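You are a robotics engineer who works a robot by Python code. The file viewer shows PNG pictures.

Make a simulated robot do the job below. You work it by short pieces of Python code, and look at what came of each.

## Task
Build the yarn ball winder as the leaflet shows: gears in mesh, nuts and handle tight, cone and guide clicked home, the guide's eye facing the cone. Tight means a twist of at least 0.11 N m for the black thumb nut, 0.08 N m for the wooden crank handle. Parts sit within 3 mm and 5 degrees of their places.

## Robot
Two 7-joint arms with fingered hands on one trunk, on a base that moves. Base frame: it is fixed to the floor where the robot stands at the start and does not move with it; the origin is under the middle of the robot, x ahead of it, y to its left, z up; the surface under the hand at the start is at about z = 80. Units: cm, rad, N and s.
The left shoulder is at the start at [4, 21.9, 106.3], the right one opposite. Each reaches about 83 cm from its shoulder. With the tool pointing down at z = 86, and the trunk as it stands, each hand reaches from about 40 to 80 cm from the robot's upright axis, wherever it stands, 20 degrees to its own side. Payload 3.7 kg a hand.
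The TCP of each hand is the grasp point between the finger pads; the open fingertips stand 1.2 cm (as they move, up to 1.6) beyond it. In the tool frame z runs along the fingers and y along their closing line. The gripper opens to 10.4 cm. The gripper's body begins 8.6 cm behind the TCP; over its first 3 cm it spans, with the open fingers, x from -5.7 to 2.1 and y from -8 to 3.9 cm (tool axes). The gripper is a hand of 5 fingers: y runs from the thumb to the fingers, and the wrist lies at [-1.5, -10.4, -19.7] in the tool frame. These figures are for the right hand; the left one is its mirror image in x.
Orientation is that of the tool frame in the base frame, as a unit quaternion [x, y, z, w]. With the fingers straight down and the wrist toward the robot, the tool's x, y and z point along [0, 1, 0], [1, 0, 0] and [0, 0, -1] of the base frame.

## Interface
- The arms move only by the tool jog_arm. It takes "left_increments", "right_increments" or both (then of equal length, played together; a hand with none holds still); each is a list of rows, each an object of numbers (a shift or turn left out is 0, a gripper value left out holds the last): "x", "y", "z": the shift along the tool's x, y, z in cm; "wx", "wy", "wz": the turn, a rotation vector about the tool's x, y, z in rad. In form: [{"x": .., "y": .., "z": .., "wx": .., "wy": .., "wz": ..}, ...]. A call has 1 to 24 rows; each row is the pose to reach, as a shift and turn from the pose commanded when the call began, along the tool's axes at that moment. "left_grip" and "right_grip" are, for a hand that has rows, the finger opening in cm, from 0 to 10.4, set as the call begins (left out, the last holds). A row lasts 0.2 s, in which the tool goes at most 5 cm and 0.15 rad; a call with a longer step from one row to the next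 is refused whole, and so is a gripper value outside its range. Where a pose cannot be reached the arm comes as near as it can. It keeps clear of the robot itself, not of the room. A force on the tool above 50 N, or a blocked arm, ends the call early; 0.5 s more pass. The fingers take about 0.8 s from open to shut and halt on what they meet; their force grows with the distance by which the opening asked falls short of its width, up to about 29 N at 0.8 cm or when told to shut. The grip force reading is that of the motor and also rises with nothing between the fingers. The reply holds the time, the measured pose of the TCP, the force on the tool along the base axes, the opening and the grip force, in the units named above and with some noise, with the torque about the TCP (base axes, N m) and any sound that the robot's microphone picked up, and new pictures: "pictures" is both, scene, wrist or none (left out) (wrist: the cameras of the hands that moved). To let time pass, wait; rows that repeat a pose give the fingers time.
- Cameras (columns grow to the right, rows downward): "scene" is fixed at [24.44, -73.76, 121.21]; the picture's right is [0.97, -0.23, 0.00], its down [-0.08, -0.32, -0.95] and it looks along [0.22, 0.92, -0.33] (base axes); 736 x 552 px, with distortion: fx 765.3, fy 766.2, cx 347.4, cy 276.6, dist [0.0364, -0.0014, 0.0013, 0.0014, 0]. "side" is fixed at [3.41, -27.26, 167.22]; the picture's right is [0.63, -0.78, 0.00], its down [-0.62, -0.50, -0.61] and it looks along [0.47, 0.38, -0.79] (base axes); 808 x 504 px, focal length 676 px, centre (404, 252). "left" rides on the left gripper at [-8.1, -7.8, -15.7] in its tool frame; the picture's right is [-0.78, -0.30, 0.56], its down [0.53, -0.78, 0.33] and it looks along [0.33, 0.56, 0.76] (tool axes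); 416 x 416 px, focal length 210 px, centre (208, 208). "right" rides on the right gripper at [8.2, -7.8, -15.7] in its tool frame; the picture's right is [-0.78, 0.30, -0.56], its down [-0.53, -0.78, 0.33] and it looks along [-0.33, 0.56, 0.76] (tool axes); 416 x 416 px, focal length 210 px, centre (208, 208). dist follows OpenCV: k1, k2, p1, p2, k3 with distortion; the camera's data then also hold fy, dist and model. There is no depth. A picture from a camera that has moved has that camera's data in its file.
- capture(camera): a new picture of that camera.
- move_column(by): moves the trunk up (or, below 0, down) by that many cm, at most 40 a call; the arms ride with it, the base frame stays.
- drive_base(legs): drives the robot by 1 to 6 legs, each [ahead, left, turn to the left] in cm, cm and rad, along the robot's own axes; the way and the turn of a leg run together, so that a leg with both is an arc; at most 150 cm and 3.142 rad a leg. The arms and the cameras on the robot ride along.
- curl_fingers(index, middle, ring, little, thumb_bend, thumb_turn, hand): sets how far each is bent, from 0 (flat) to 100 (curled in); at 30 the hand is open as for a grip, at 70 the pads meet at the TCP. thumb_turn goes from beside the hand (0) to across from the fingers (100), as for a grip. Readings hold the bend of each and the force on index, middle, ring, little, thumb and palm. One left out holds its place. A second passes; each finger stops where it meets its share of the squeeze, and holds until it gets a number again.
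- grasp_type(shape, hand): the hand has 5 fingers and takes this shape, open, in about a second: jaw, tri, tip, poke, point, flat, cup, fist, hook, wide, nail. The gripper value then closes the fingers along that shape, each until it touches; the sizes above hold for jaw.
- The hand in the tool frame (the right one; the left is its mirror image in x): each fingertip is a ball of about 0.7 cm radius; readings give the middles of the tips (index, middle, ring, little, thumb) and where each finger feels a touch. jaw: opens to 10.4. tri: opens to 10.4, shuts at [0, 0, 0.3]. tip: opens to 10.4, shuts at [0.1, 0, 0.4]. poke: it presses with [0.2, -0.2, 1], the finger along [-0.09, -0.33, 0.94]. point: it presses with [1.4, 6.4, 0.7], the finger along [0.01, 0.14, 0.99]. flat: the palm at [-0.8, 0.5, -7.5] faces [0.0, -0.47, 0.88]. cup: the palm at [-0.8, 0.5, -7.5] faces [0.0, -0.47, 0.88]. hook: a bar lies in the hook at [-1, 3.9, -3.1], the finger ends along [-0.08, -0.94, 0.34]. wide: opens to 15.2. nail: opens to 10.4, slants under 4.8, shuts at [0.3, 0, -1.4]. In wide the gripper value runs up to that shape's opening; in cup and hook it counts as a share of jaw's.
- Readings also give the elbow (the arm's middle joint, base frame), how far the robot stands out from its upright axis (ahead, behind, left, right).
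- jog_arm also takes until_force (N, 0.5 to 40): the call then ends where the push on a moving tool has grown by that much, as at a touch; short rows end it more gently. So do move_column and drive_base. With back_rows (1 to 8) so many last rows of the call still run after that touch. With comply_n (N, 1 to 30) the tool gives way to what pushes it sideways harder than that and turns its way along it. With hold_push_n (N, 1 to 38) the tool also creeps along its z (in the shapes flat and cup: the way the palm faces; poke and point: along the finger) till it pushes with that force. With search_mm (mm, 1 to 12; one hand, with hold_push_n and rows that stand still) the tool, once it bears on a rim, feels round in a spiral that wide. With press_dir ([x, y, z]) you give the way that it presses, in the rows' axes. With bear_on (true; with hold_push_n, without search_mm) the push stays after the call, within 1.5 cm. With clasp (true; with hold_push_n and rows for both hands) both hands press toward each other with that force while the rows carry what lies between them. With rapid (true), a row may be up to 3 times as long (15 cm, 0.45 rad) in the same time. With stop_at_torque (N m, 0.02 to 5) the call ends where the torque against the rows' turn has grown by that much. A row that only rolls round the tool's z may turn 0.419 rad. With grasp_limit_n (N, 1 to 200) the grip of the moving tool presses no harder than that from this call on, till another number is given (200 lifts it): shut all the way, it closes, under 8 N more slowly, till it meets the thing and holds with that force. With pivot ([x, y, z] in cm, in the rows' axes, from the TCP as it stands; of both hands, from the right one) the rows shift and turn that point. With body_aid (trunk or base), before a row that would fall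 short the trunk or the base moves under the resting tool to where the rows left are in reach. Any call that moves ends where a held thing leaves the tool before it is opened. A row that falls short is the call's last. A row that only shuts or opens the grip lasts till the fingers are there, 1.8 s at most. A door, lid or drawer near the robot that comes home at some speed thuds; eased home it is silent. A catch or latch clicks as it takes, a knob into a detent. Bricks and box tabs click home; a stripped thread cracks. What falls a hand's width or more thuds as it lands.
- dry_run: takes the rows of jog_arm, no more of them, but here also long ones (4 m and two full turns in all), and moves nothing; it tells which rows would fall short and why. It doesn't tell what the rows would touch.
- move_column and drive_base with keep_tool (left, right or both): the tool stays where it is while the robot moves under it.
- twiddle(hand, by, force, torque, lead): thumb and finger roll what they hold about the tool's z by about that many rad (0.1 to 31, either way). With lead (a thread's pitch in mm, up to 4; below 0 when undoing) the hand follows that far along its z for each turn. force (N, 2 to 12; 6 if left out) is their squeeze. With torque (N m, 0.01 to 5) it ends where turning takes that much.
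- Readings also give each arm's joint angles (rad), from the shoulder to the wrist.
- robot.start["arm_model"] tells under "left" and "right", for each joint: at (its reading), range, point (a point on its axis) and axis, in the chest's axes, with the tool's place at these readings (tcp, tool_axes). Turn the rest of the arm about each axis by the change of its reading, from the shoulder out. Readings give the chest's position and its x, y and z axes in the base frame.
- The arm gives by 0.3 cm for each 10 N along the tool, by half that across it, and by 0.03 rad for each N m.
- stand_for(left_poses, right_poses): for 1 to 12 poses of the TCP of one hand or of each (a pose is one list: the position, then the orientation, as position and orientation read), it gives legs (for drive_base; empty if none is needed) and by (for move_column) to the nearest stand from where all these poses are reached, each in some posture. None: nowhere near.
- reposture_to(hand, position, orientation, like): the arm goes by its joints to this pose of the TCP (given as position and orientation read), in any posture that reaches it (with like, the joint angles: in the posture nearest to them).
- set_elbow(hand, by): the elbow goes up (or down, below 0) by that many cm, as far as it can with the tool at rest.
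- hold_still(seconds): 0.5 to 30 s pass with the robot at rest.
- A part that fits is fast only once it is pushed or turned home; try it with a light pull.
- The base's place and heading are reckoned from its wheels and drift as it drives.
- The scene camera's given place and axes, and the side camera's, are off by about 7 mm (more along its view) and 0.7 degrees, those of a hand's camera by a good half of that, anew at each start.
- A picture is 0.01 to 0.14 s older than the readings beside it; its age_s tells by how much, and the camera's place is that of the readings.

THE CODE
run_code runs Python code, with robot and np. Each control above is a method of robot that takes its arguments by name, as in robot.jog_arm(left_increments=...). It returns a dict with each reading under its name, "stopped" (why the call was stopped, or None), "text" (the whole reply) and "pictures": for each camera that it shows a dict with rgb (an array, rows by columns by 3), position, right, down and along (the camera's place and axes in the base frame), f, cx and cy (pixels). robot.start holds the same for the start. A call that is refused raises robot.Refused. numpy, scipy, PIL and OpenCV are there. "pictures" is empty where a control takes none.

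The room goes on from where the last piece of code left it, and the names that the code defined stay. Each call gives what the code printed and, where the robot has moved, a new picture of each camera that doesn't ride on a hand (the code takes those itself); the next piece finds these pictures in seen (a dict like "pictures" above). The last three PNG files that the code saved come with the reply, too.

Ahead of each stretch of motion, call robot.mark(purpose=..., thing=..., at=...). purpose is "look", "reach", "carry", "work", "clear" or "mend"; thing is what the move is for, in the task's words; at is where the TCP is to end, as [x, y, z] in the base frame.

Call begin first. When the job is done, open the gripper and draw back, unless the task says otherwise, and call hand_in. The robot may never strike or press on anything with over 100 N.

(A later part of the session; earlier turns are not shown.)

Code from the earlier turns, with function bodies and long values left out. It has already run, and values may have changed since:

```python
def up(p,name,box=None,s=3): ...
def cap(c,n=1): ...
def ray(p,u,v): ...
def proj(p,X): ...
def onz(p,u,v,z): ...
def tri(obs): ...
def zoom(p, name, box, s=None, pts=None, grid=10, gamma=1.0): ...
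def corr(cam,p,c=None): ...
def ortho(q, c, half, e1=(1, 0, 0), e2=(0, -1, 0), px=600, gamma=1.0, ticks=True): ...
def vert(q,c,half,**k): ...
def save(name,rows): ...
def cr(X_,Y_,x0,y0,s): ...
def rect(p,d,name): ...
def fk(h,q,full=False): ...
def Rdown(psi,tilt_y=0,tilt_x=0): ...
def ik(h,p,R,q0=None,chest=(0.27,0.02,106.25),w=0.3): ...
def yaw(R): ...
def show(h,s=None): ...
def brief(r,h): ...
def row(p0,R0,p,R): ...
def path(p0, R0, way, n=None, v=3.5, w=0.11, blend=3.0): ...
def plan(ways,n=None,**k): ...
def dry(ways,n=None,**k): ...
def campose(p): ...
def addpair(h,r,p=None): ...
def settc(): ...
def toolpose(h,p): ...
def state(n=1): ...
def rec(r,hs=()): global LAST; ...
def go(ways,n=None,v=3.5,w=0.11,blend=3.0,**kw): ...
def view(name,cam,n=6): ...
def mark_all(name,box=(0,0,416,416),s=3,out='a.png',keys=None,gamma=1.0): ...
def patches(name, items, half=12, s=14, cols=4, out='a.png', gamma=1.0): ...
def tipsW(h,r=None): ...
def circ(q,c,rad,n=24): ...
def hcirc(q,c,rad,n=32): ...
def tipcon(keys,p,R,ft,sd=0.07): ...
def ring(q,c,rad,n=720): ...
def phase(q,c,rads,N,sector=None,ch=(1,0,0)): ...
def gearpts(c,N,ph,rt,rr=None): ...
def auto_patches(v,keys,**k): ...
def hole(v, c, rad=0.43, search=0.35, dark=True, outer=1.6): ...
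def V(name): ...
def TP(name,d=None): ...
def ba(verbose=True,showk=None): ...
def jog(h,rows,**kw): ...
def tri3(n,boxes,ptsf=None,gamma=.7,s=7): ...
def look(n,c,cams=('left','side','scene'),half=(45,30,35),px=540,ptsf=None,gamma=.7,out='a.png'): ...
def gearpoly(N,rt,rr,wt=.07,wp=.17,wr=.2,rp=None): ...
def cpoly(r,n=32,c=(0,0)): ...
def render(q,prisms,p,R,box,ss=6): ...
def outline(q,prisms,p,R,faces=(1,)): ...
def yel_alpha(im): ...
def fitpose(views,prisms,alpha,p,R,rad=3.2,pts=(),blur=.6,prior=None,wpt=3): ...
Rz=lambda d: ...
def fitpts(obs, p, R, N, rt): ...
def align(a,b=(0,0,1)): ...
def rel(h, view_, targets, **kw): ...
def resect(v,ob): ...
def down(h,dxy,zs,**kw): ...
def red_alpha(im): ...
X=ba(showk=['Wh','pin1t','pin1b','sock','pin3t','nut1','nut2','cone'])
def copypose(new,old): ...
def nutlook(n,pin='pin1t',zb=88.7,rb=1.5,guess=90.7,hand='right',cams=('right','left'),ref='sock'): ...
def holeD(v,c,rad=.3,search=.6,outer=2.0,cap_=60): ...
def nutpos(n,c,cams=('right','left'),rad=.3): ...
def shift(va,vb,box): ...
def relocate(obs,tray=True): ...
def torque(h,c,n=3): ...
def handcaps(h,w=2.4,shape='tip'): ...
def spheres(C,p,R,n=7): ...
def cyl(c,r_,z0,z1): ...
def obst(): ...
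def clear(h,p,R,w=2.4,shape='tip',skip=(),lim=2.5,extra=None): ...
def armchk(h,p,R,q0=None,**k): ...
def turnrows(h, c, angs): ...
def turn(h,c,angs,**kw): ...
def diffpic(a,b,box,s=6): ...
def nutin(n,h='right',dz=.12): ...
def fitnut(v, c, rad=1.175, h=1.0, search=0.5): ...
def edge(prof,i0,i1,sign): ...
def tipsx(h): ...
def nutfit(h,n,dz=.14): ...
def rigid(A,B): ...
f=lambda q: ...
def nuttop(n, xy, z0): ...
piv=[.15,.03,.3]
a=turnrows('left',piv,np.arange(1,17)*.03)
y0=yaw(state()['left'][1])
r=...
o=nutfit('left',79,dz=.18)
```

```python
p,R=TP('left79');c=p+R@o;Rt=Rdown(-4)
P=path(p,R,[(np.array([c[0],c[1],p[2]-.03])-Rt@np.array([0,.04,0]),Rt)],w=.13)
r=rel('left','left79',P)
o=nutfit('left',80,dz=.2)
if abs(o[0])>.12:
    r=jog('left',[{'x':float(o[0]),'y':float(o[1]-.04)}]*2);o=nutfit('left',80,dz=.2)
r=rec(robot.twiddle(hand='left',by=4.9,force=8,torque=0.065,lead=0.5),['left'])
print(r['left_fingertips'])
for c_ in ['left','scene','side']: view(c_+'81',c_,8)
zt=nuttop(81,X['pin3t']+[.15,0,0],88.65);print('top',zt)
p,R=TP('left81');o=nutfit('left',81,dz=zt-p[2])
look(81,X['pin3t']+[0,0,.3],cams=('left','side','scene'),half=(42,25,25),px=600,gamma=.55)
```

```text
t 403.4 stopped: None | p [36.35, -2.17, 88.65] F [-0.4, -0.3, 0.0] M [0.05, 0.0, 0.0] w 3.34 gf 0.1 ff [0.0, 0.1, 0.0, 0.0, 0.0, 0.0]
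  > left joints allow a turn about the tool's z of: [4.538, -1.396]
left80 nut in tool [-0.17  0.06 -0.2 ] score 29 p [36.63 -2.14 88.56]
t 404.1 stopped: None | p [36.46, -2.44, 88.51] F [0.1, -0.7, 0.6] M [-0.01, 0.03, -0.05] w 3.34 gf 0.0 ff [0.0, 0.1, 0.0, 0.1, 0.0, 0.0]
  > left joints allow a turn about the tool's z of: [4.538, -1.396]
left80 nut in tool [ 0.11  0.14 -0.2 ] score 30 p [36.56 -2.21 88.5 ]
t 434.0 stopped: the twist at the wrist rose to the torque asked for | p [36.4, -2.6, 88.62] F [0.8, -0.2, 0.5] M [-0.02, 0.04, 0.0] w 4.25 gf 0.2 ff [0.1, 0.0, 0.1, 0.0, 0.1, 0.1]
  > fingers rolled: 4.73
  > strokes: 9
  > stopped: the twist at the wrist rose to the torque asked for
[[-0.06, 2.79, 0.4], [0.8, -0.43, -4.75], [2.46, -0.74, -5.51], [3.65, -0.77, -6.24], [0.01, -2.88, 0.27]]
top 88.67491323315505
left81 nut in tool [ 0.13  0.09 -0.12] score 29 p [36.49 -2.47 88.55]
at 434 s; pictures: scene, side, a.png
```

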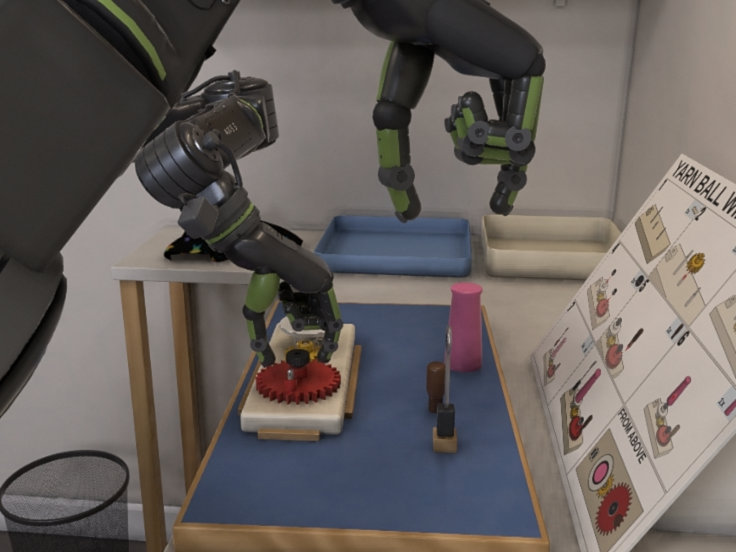

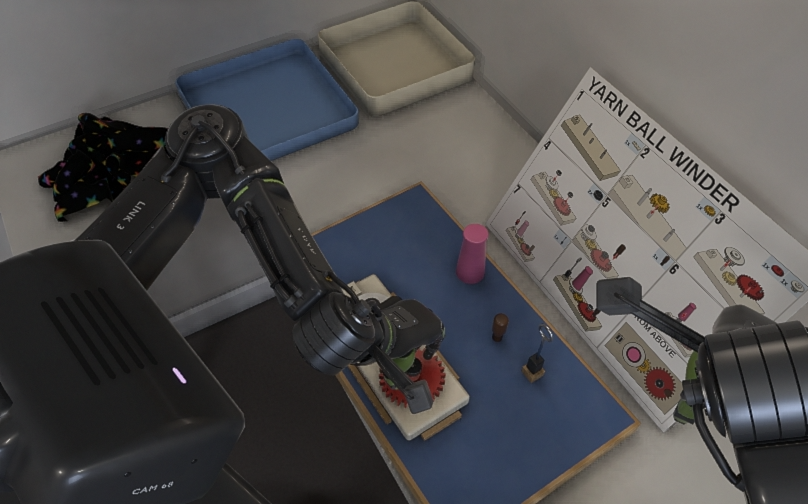

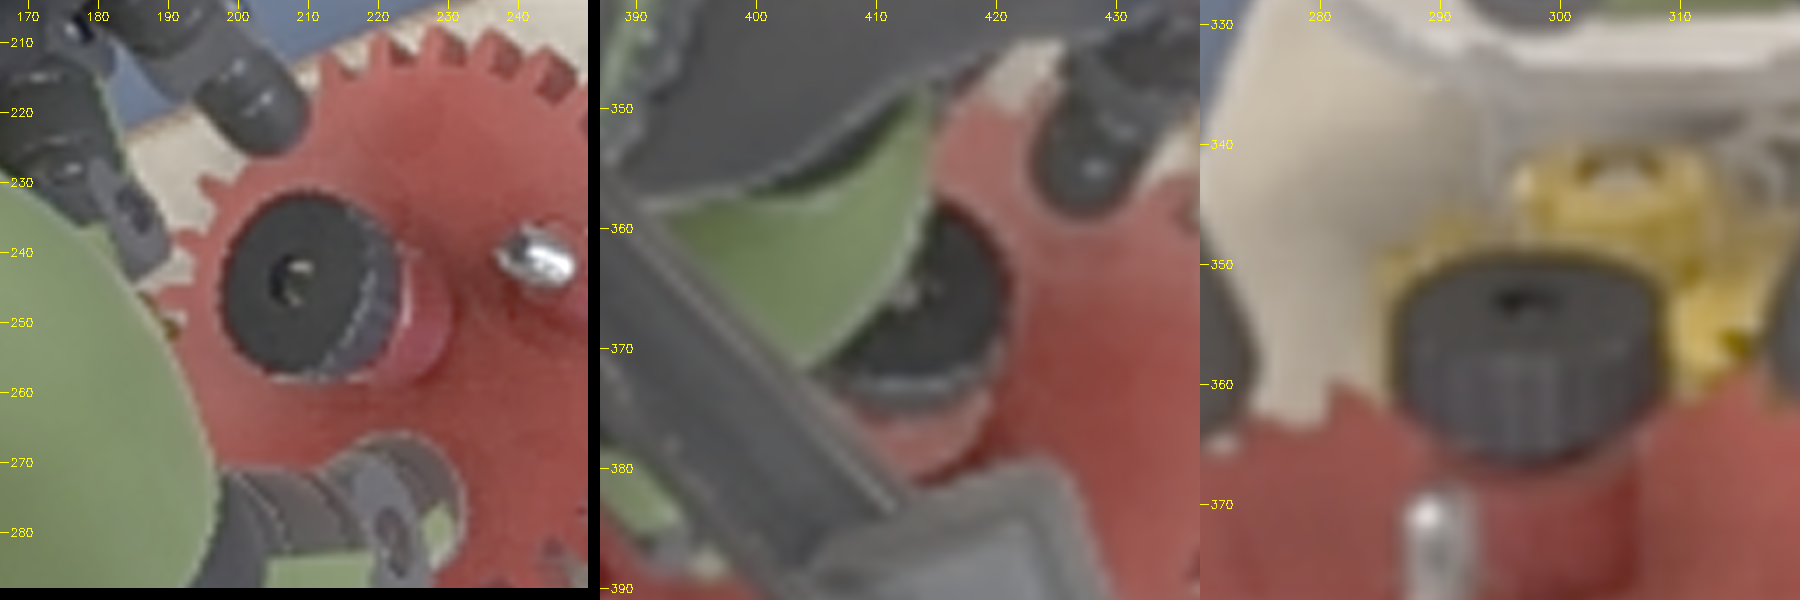

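```python
r=jog('left',[{'x':.08,'y':.04,'z':.05}]*7,left_grip=0,grasp_limit_n=10);print(r['left_fingertips'],tipsx('left'))
o=nutfit('left',82,dz=.14)
if abs(o[0]-.03)<.11 and abs(tipsx('left'))<.12:
    r=jog('left',[{'x':0}]*4,left_grip=0,grasp_limit_n=20);print(r['left_fingertips'],tipsx('left'))
    o=nutfit('left',83,dz=.14)
    if abs(o[0]-tipsx('left')-.1)<.16 and r['left_gripper_force']>17:
        piv=[.1,.04,.3]
        a=turnrows('left',piv,np.arange(1,15)*.03)
        y0=yaw(state()['left'][1])
        r=jog('left',a['rows'],pivot=a['pivot'],stop_at_torque=0.125,until_force=7)
        print('turned',y0-yaw(state()['left'][1]),r['left_fingertips'],tipsx('left'))
        T1=torque('left',piv,n=2)
        o=nutfit('left',84,dz=.14)
```

```text
t 435.9 stopped: None | p [36.44, -2.6, 88.63] F [0.3, -0.5, -0.2] M [-0.02, -0.07, 0.01] w 1.71 gf 9.2 ff [9.6, 0.1, 0.0, 0.0, 8.1, 0.0]
  > left_touch: [[0.07, 1.21, 0.47], -, -, -, [0.07, -1.18, 0.31]]
  > left joints allow a turn about the tool's z of: [4.363, -1.396]
[[0.06, 1.65, 0.38], [0.85, -0.44, -5.21], [2.48, -0.67, -6.02], [3.58, -0.81, -6.58], [-0.02, -1.69, 0.29]] 0.019999999999999997
left82 nut in tool [ 0.17 -0.07 -0.14] score 25 p [36.54 -2.47 88.56]
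at 436 s; pictures: scene, side
```

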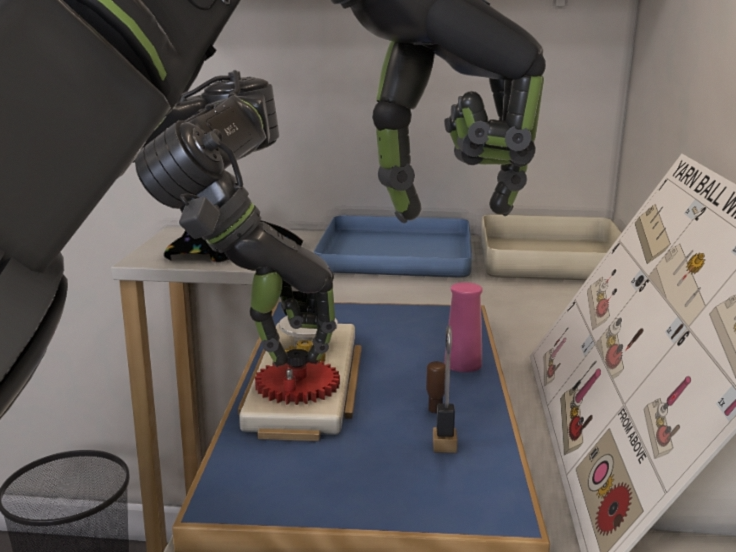

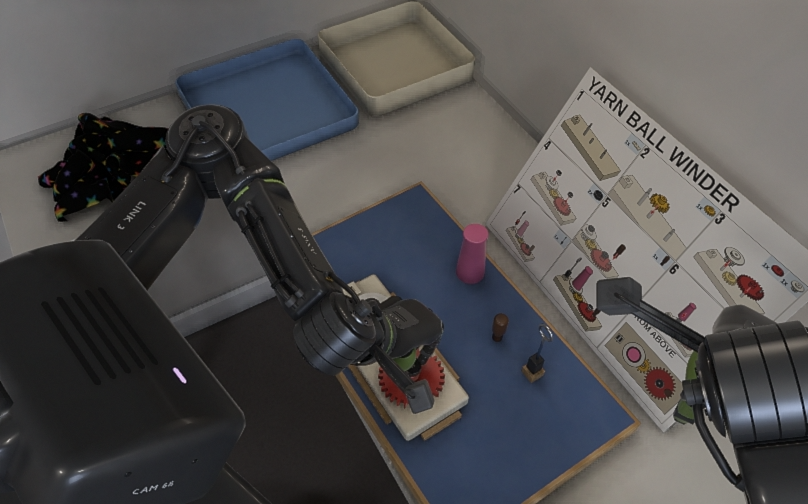

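```python
view('scene82','scene',8)
save('a.png',[[zoom(V('left%d'%n),None,(186,212,240,276),11,gamma=.55) for n in (74,76,82)]])
print([holeD('left%d'%n,TP('left%d'%n)[0]+[0,0,.15],.3) for n in (74,76,81,82)])
save('b.png',[[zoom(V('scene82'),None,(269,335,325,385),12,gamma=.55)]])
```

```text
[(208.44, 243.29), (206.98, 243.66), (210.84, 234.59), (204.81, 244.4)]
at 436 s; pictures: a.png, b.png
```

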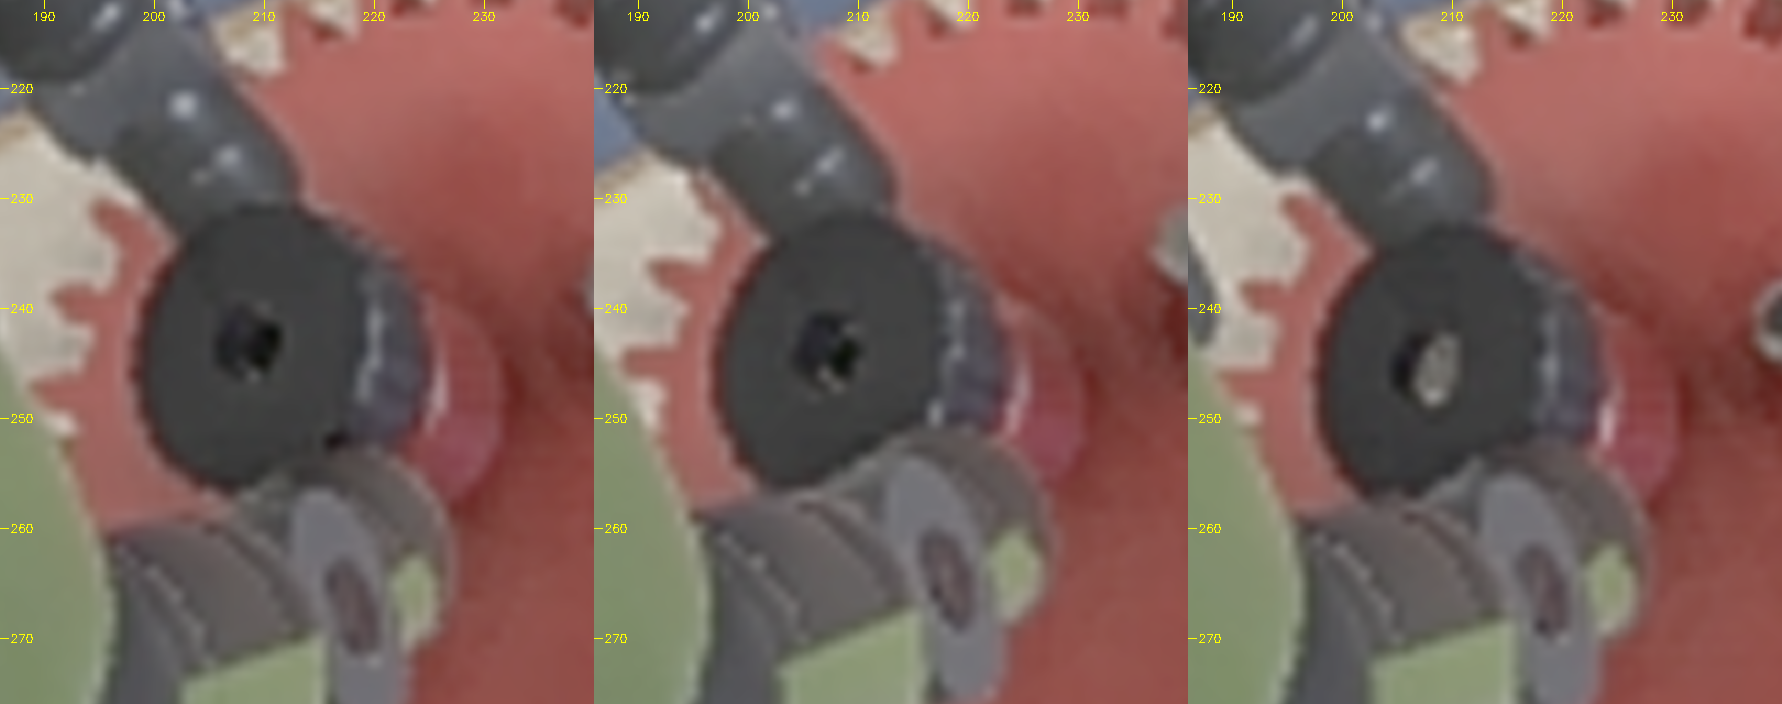

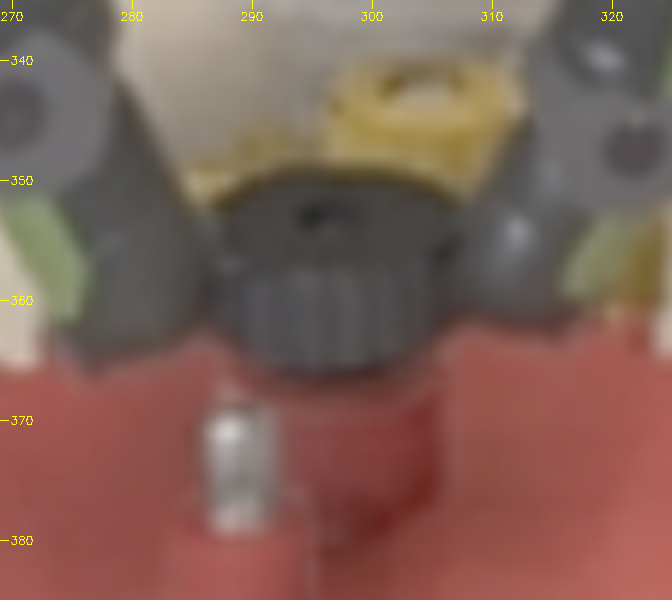

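```python
r=jog('left',[{'x':0},{'x':.14,'y':-.04},{'x':.14,'y':-.04}],left_grip=2.9);print(r['left_fingertips'])
o=nutfit('left',83,dz=.14)
dx=float(o[0]) if abs(o[0])>.07 else 0
r=jog('left',[{'x':dx}]*6,left_grip=0,grasp_limit_n=10);print(r['left_fingertips'],tipsx('left'))
o=nutfit('left',84,dz=.14)
if -.1<o[0]<.1 and abs(tipsx('left'))<.12:
    r=jog('left',[{'x':0}]*4,left_grip=0,grasp_limit_n=20);print(r['left_fingertips'],tipsx('left'))
    o=nutfit('left',85,dz=.14)
    if abs(o[0]-tipsx('left')-.06)<.17 and r['left_gripper_force']>17:
        piv=[.08,.02,.3]
        a=turnrows('left',piv,np.arange(1,13)*.03)
        y0=yaw(state()['left'][1])
        r=jog('left',a['rows'],pivot=a['pivot'],stop_at_torque=0.125,until_force=7)
        print('turned',y0-yaw(state()['left'][1]),r['left_fingertips'],tipsx('left'))
        T1=torque('left',piv,n=2)
        o=nutfit('left',86,dz=.14)
```

```text
t 437.4 stopped: None | p [36.52, -2.29, 88.39] F [0.3, -0.6, 0.0] M [0.0, 0.01, -0.02] w 2.81 gf 0.1 ff [0.0, 0.1, 0.0, 0.1, 0.0, 0.1]
  > left joints allow a turn about the tool's z of: [4.363, -1.396]
[[-0.02, 2.26, 0.55], [0.94, -0.41, -4.75], [2.49, -0.61, -5.58], [3.75, -0.79, -6.22], [0.02, -2.23, 0.36]]
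left83 nut in tool [-0.02  0.05 -0.14] score 28 p [36.53 -2.15 88.54]
t 439.4 stopped: None | p [36.56, -2.31, 88.38] F [0.8, -0.5, 0.1] M [-0.02, -0.02, 0.0] w 2.24 gf 9.8 ff [8.9, 0.0, 0.0, 0.0, 7.5, 0.1]
  > left_touch: [[0.0, 1.33, 0.41], -, -, -, [0.05, -1.19, 0.19]]
  > left joints allow a turn about the tool's z of: [4.363, -1.396]
[[-0.17, 1.61, 0.47], [0.89, -0.35, -5.75], [2.56, -0.69, -6.33], [3.7, -0.54, -6.93], [0.01, -1.63, 0.24]] -0.08
left84 nut in tool [ 0.   -0.   -0.14] score 29 p [36.57 -2.16 88.52]
t 440.6 stopped: None | p [36.39, -2.45, 88.49] F [1.7, -5.7, -0.4] M [-0.01, -0.01, -0.06] w 1.91 gf 19.6 ff [19.7, 0.1, 0.1, 0.1, 16.7, 0.0]
  > left_touch: [[0.0, 1.2, 0.43], -, -, -, [-0.01, -1.15, 0.21]]
  > left joints allow a turn about the tool's z of: [4.363, -1.396]
[[-0.02, 1.62, 0.37], [0.92, -0.33, -5.81], [2.54, -0.47, -6.49], [3.62, -0.62, -7.08], [-0.11, -1.6, 0.17]] -0.065
left85 nut in tool [ 0.24 -0.07 -0.14] score 25 p [36.53 -2.58 88.48]
at 441 s; pictures: scene, side
```

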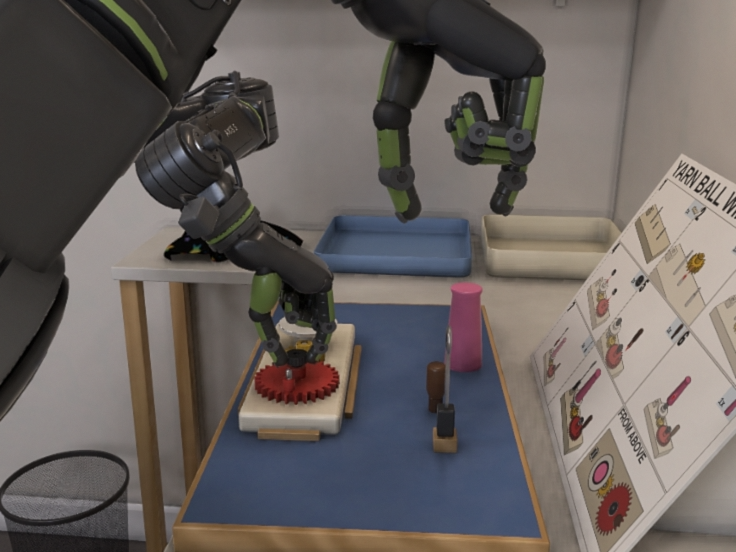

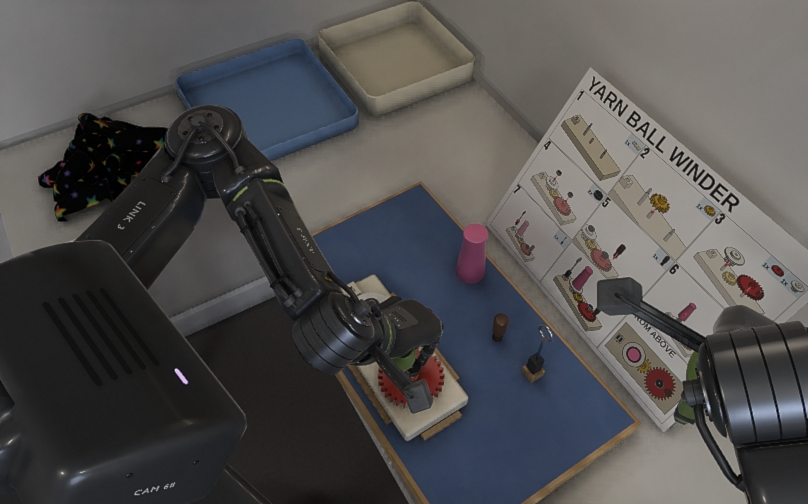

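```python
piv=[.05,0,.3]
a=turnrows('left',piv,np.arange(1,9)*.03)
y0=yaw(state()['left'][1])
r=jog('left',a['rows'],pivot=a['pivot'],stop_at_torque=0.16,until_force=6)
print('turned',y0-yaw(state()['left'][1]),r['left_fingertips'],tipsx('left'))
T1=torque('left',[.2,-.05,.3],n=2)
o=nutfit('left',86,dz=.14)
save('a.png',[[zoom(V('left%d'%n),None,(186,212,240,276),11,gamma=.55) for n in (84,85,86)]])
```

```text
t 442.6 stopped: None | p [36.42, -2.46, 88.63] F [2.4, -3.9, -0.6] M [-0.01, 0.0, 0.07] w 1.84 gf 20.0 ff [20.1, 0.1, 0.0, 0.1, 18.1, 0.1]
  > left_touch: [[-0.03, 1.31, 0.38], -, -, -, [-0.21, -1.17, 0.24]]
  > left joints allow a turn about the tool's z of: [4.189, -1.92]
turned 13.475595469955802 [[-0.02, 1.62, 0.37], [0.92, -0.33, -5.81], [2.54, -0.47, -6.49], [3.62, -0.62, -7.08], [-0.48, -1.55, 0.14]] -0.25
Mz [0.11, 0.13] F tool [-3.82  2.88  0.06] T 0.124 ff [19.7, 0.0, 0.0, 0.0, 19.2, 0.1] tips [[-0.18, 1.55, 0.39], [0.92, -0.33, -5.81], [2.54, -0.47, -6.49], [3.62, -0.62, -7.08], [-0.21, -1.51, 0.26]] [[-0.24, 1.28, 0.4], None, None, None, [0.03, -1.07, 0.15]]
left86 nut in tool [ 0.17 -0.03 -0.14] score 23 p [36.6  -2.43 88.51]
at 444 s; pictures: scene, side, a.png
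```

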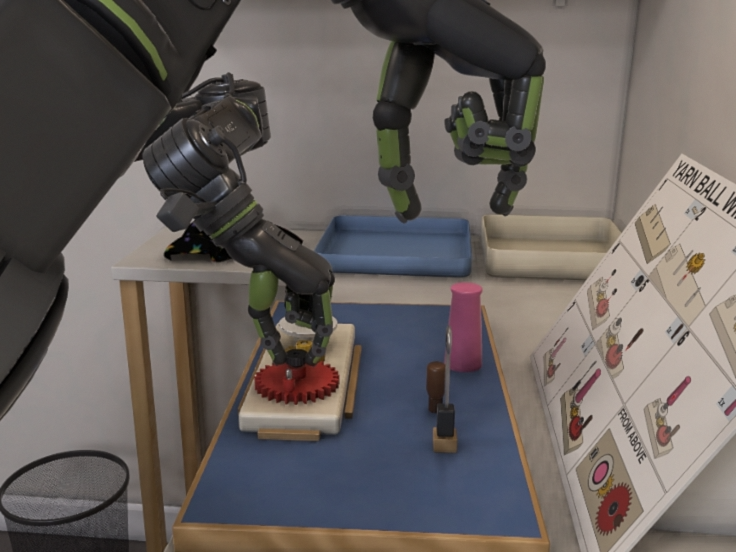

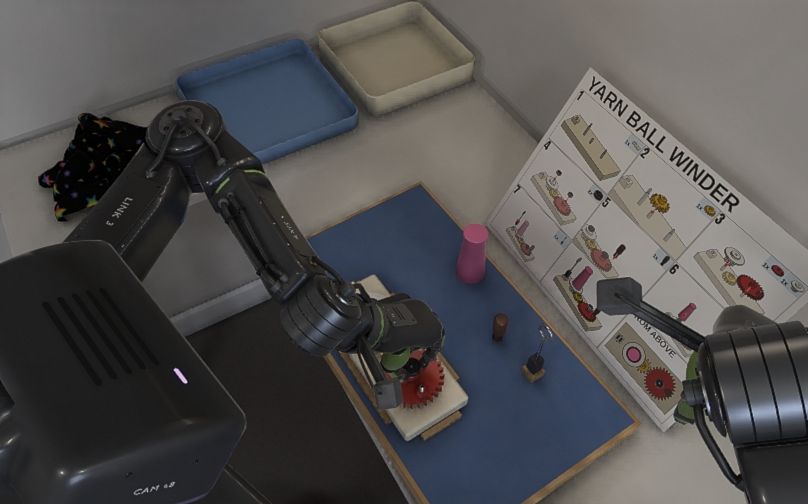

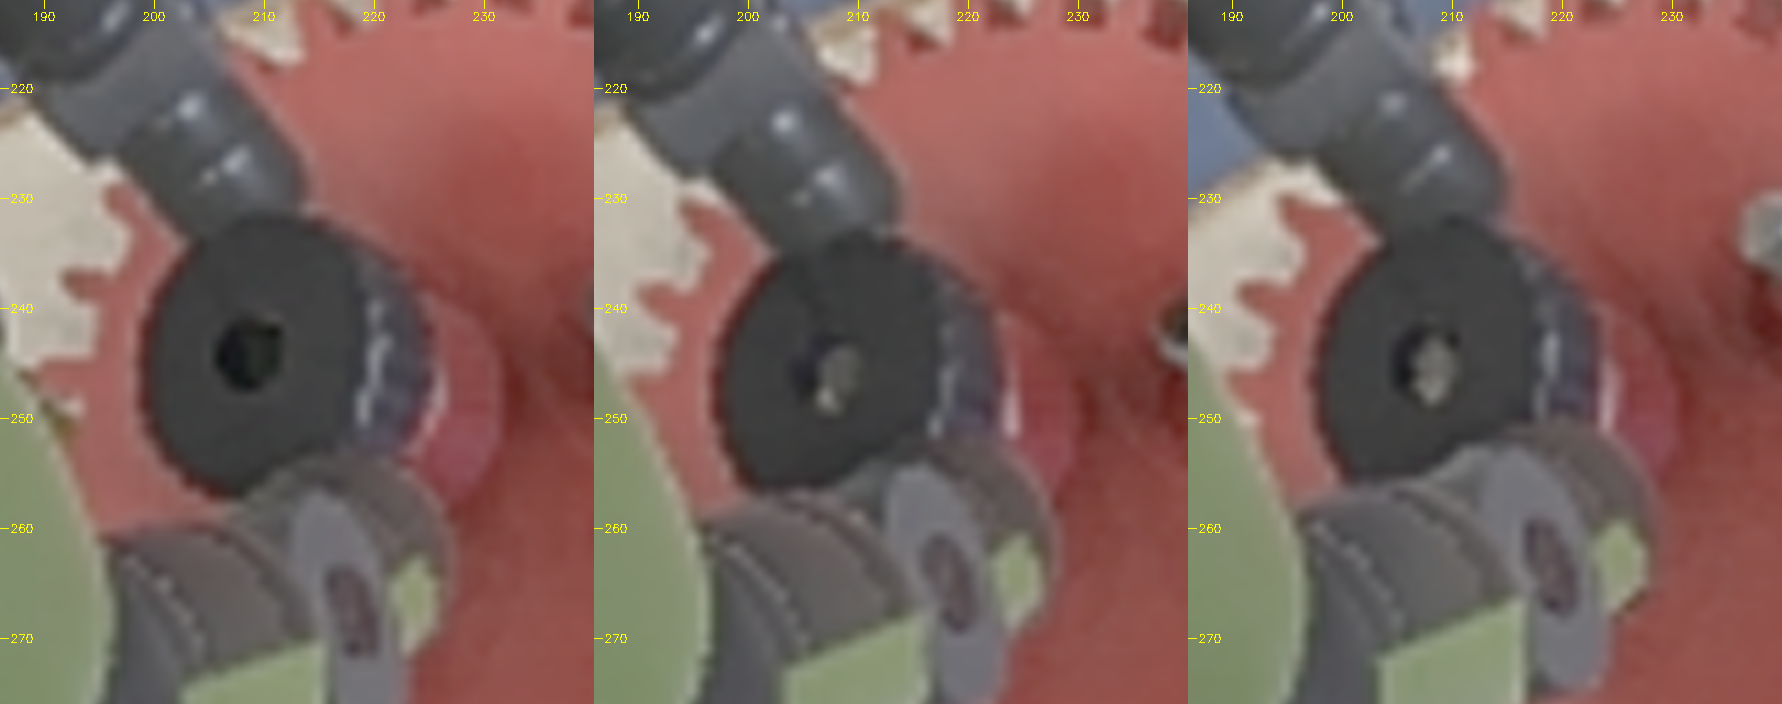

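```python
piv=[.05,0,.3]
a=turnrows('left',piv,np.array([0,0,.02,.04,.06,.075]))
for i,rw in enumerate(a['rows']): rw['x']=.1*min(1,(i+1)/2);rw['y']=.04*min(1,(i+1)/2)
y0=yaw(state()['left'][1])
r=jog('left',a['rows'],pivot=a['pivot'],stop_at_torque=0.06,until_force=6)
print('turned',y0-yaw(state()['left'][1]),r['left_fingertips'],tipsx('left'))
T1=torque('left',[.17,-.03,.3],n=3)
o=nutfit('left',87,dz=.14)
save('a.png',[[zoom(V('left%d'%n),None,(186,212,240,276),11,gamma=.55) for n in (85,86,87)]])
```

```text
t 445.6 stopped: stopped in row 6 (left hand): the force on the tool changed by as much as was asked; the commanded pose now lies on the row's line, as far along as the tool got | p [36.11, -2.94, 88.53] F [-2.8, -11.0, -0.7] M [-0.06, 0.02, -0.05] w 1.72 gf 19.9 ff [19.6, 0.0, 0.0, 0.0, 15.4, 0.0]
  > left_touch: [[0.2, 1.04, 0.24], -, -, -, [0.2, -0.95, 0.18]]
  > left joints allow a turn about the tool's z of: [4.189, -2.094]
  > stopped in row 6 (left hand): the force on the tool changed by as much as was asked; the commanded pose now lies on the row's line, as far along as the tool got
turned 4.109047882536906 [[-0.07, 1.3, 0.29], [0.92, -0.33, -5.81], [2.54, -0.47, -6.49], [3.62, -0.62, -7.08], [0.03, -1.38, 0.22]] -0.020000000000000004
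Mz [-0.02, -0.02, -0.01] F tool [-11.11   2.89   0.26] T -0.015 ff [19.6, 0.0, 0.0, 0.0, 14.5, 0.1] tips [[-0.2, 1.27, 0.34], [0.92, -0.33, -5.81], [2.54, -0.47, -6.49], [3.62, -0.62, -7.08], [-0.03, -1.42, 0.19]] [[0.02, 1.0, 0.41], None, None, None, [0.21, -1.12, 0.19]]
left87 nut in tool [ 0.55  0.01 -0.15] score 11 p [36.32 -2.86 88.51]
at 447 s; pictures: scene, side, a.png
```

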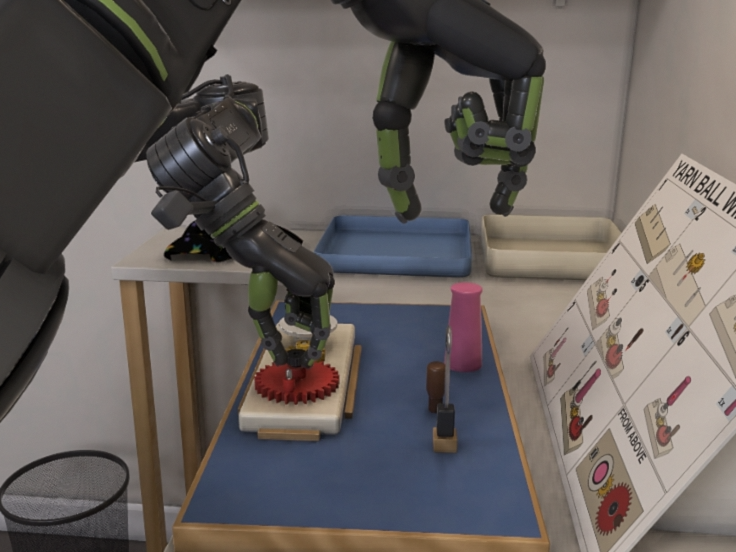

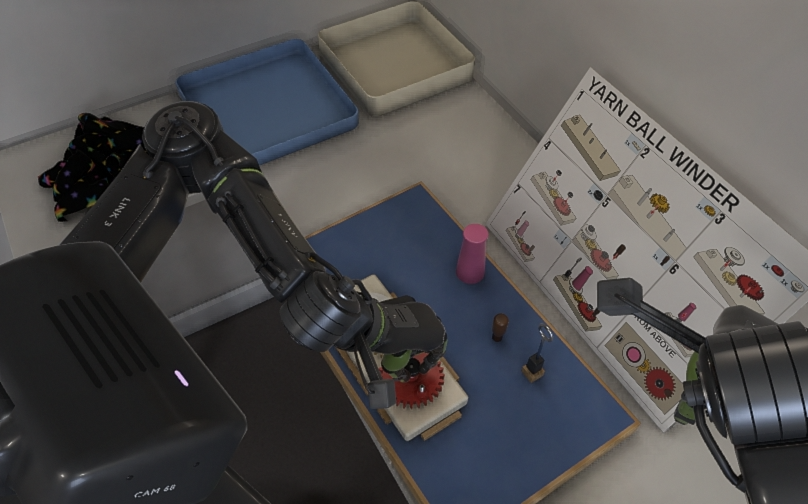

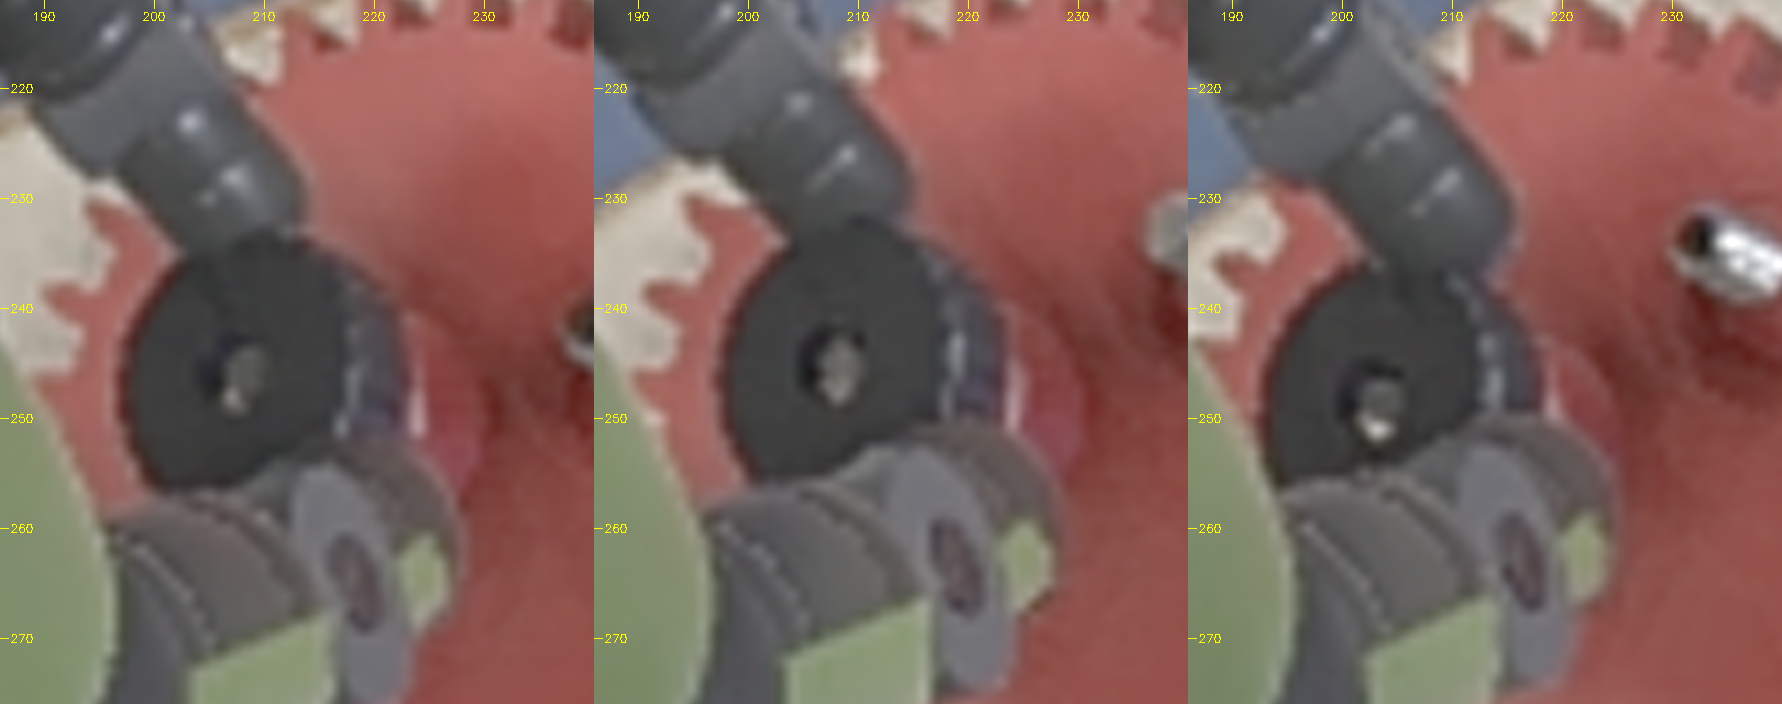

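```python
robot.mark(purpose='mend',thing='second black thumb nut',at=[36.5,-2.2,88.5])
r=jog('left',[{'x':0}]*2,grasp_limit_n=5);print(r['left_fingertips'])
r=jog('left',[{'x':0}],left_grip=3.0);print(r['left_fingertips'])
o=nutfit('left',88,dz=.14)
save('a.png',[[zoom(V('left%d'%n),None,(186,212,240,276),11,gamma=.55) for n in (83,88)]])
```

```text
t 448.0 stopped: None | p [36.26, -2.88, 88.52] F [-1.9, -9.9, 0.9] M [-0.01, -0.03, -0.02] w 1.77 gf 5.8 ff [9.6, 0.0, 0.1, 0.0, 4.3, 0.0]
  > left_touch: [[0.1, 1.07, 0.41], -, -, -, [0.2, -1.0, 0.19]]
  > left joints allow a turn about the tool's z of: [4.189, -2.094]
[[-0.05, 1.46, 0.32], [0.92, -0.33, -5.81], [2.54, -0.47, -6.49], [3.62, -0.62, -7.08], [-0.08, -1.44, 0.17]]
t 450.5 stopped: None | p [36.17, -3.1, 88.59] F [0.8, 1.0, 0.5] M [0.0, 0.01, 0.0] w 3.15 gf 0.0 ff [0.0, 0.0, 0.0, 0.0, 0.0, 0.0]
  > left joints allow a turn about the tool's z of: [4.189, -1.92]
[[-0.11, 2.2, 0.42], [0.79, -0.31, -4.81], [2.52, -0.66, -5.73], [3.67, -0.69, -6.37], [0.04, -2.27, 0.31]]
left88 nut in tool [ 0.59  0.1  -0.15] score 12 p [36.23 -3.11 88.51]
at 451 s; pictures: scene, side, a.png
```

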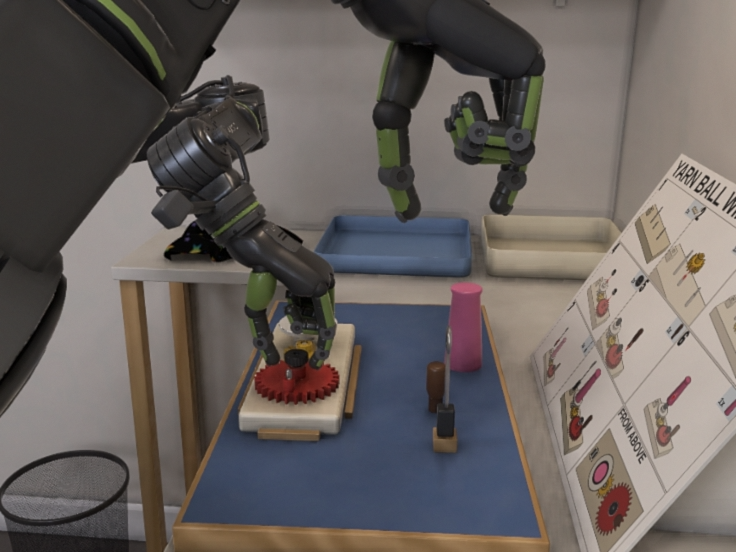

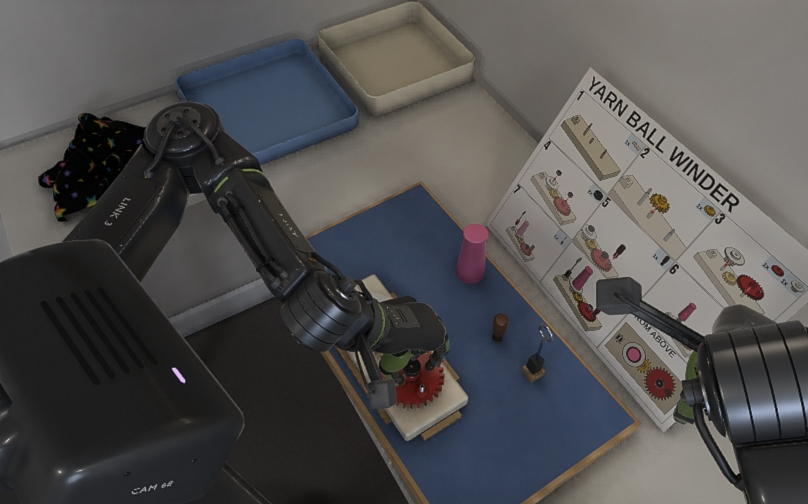

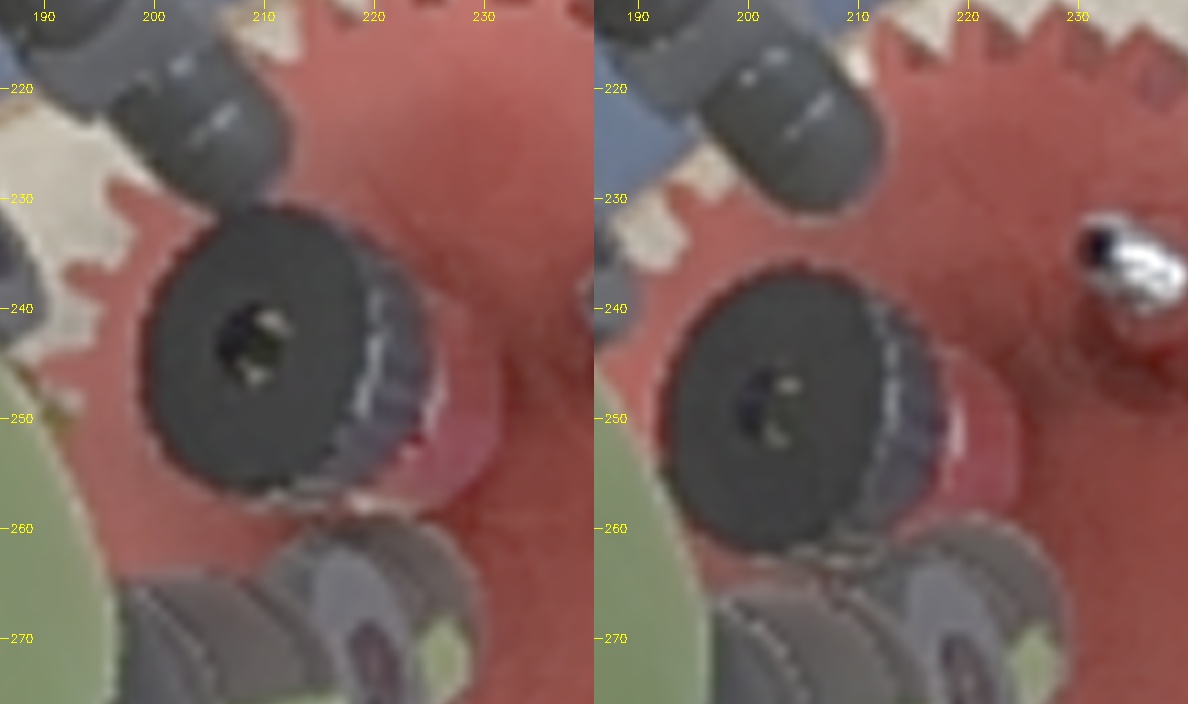

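```python
def nutfit(h,n,dz=.14,g=(0,0),new=True,**k):
    v=h+str(n)
    if new: view(v,h,8)
    p,R=TP(v);c,s=fitnut(v,p+R@np.array([*g,-dz]),**k);o=R.T@(c-p);print(v,'nut in tool',o.round(2),'score %.0f'%s,'p',p.round(2));return o
o=nutfit('left',88,g=(.8,-.2),new=False)
d=np.array([o[0]+.13,o[1]-.02])
r=jog('left',[{'x':d[0]*.6,'y':d[1]*.7},{'x':d[0],'y':d[1]},{'x':d[0],'y':d[1]}])
o=nutfit('left',89)
```

```text
left88 nut in tool [ 0.85 -0.09 -0.14] score 30 p [36.23 -3.11 88.51]
t 451.3 stopped: None | p [36.71, -1.65, 88.5] F [-0.1, 0.4, -0.4] M [-0.01, -0.02, -0.02] w 2.9 gf 0.0 ff [0.1, 0.0, 0.0, 0.0, 0.0, 0.1]
  > left joints allow a turn about the tool's z of: [4.189, -2.094]
left89 nut in tool [-0.34  0.36 -0.14] score 17 p [36.89 -1.49 88.54]
at 451 s; pictures: scene, side
```

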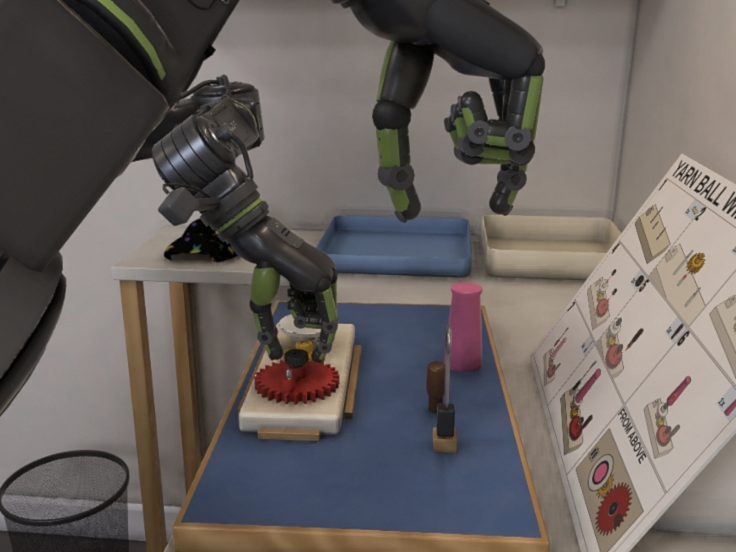

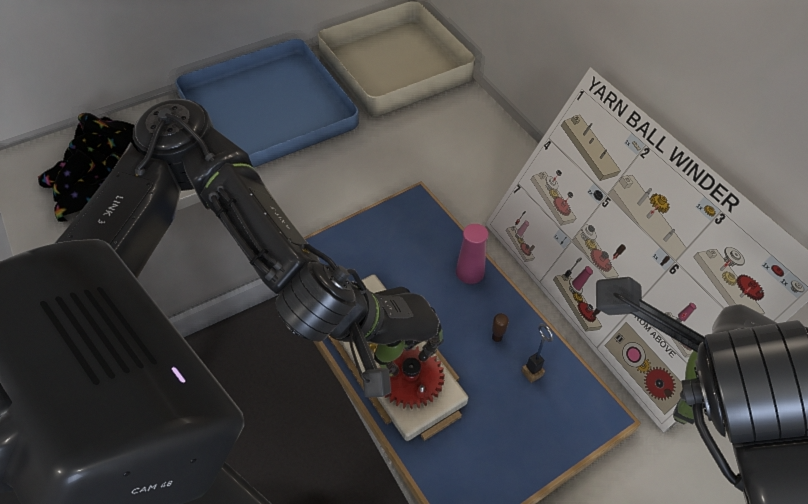

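```python
o=nutfit('left',89,g=(-.7,.05),new=False)
d=np.array([o[0]+.13,o[1]-.02])
r=jog('left',[{'x':d[0]*.6,'y':d[1]*.7},{'x':d[0],'y':d[1]},{'x':d[0],'y':d[1]}])
o=nutfit('left',90,g=(-.13,0))
if abs(o[0]+.13)<.08:
    r=jog('left',[{'x':0}]*6,left_grip=0,grasp_limit_n=10);print(r['left_fingertips'],tipsx('left'))
    o=nutfit('left',91)
    if -.22<o[0]<0:
        r=jog('left',[{'x':0}]*4,left_grip=0,grasp_limit_n=18);print(r['left_fingertips'],tipsx('left'))
        o=nutfit('left',92);p,R=TP('left92');print('F tool',R.T@r['left_contact_force'],R.T@r.get('left_mean force',[0,0,0]))
```

```text
left89 nut in tool [-0.78  0.   -0.14] score 26 p [36.89 -1.49 88.54]
t 452.0 stopped: None | p [36.37, -2.16, 88.42] F [-0.2, -0.3, -0.1] M [0.0, 0.01, 0.01] w 2.9 gf 0.0 ff [0.1, 0.0, 0.1, 0.1, 0.0, 0.1]
  > left joints allow a turn about the tool's z of: [4.189, -2.094]
left90 nut in tool [-0.02  0.06 -0.14] score 25 p [36.48 -2.14 88.49]
at 452 s; pictures: scene, side
```

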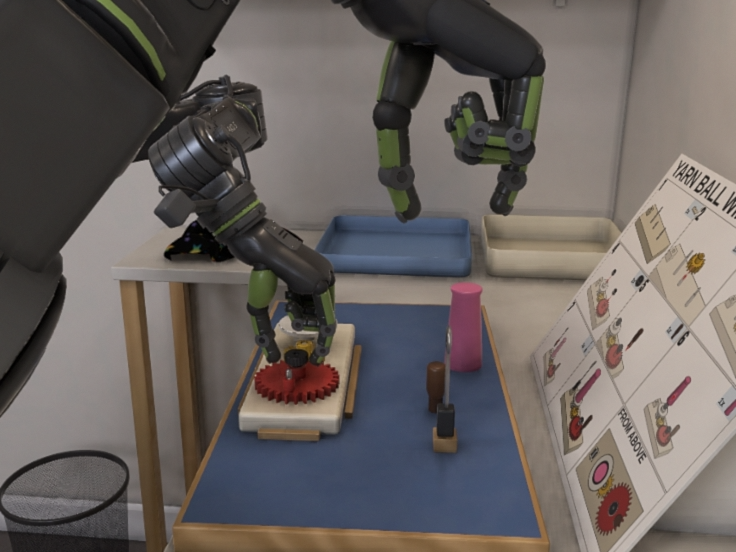

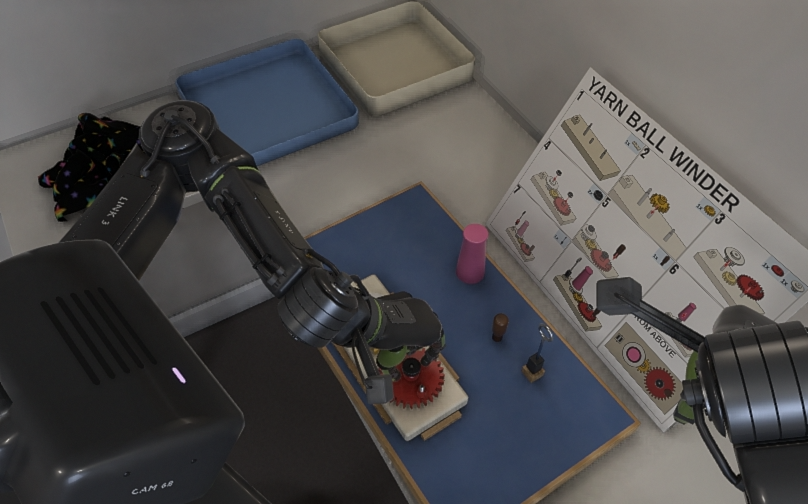

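```python
robot.mark(purpose='work',thing='second black thumb nut',at=[36.45,-2.1,88.5])
r=jog('left',[{'x':.11}]*2)
o=nutfit('left',91,g=(-.13,0))
if -.24<o[0]<-.06:
    r=jog('left',[{'x':0}]*6,left_grip=0,grasp_limit_n=10);print(r['left_fingertips'],tipsx('left'))
    o=nutfit('left',92,g=(-.13,0))
    if -.22<o[0]<0:
        r=jog('left',[{'x':0}]*4,left_grip=0,grasp_limit_n=19);print(r['left_fingertips'],tipsx('left'))
        o=nutfit('left',93);p,R=TP('left93');print('F tool',R.T@r['left_contact_force'],R.T@r.get('left_mean force',[0,0,0]))
        save('a.png',[[zoom(V('left%d'%n),None,(186,212,240,276),11,gamma=.55) for n in (91,92,93)]])
```

```text
t 452.5 stopped: None | p [36.42, -2.05, 88.58] F [0.9, 0.3, 1.0] M [0.0, 0.0, 0.0] w 2.9 gf 0.0 ff [0.0, 0.0, 0.1, 0.0, 0.0, 0.1]
  > left joints allow a turn about the tool's z of: [4.189, -2.094]
left91 nut in tool [-0.14  0.03 -0.14] score 26 p [36.54 -1.92 88.58]
t 454.5 stopped: None | p [36.42, -2.05, 88.54] F [0.4, -0.3, -0.4] M [-0.04, 0.0, -0.01] w 2.17 gf 9.7 ff [8.9, 0.0, 0.0, 0.0, 8.9, 0.0]
  > left_touch: [[0.04, 1.41, 0.44], -, -, -, [0.01, -0.99, 0.35]]
  > left joints allow a turn about the tool's z of: [4.189, -2.094]
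[[-0.04, 1.83, 0.41], [0.84, -0.32, -5.69], [2.46, -0.59, -6.47], [3.58, -0.7, -6.98], [0.03, -1.7, 0.29]] -0.005000000000000001
left92 nut in tool [-0.11  0.05 -0.14] score 26 p [36.54 -1.93 88.55]
t 455.4 stopped: None | p [36.43, -2.07, 88.54] F [1.3, -0.2, 0.6] M [-0.01, -0.06, -0.04] w 2.0 gf 19.1 ff [17.3, 0.0, 0.0, 0.1, 16.7, 0.1]
  > left_touch: [[-0.04, 1.35, 0.41], -, -, -, [-0.02, -1.12, 0.23]]
  > left joints allow a turn about the tool's z of: [4.189, -2.094]
[[-0.04, 1.71, 0.27], [0.89, -0.31, -5.82], [2.53, -0.47, -6.5], [3.68, -0.63, -6.99], [-0.02, -1.51, 0.37]] -0.03
left93 nut in tool [-0.09  0.04 -0.14] score 26 p [36.54 -1.95 88.55]
F tool [ 0.32  1.27 -0.61] [-0.23  0.23 -0.24]
at 455 s; pictures: scene, side, a.png
```

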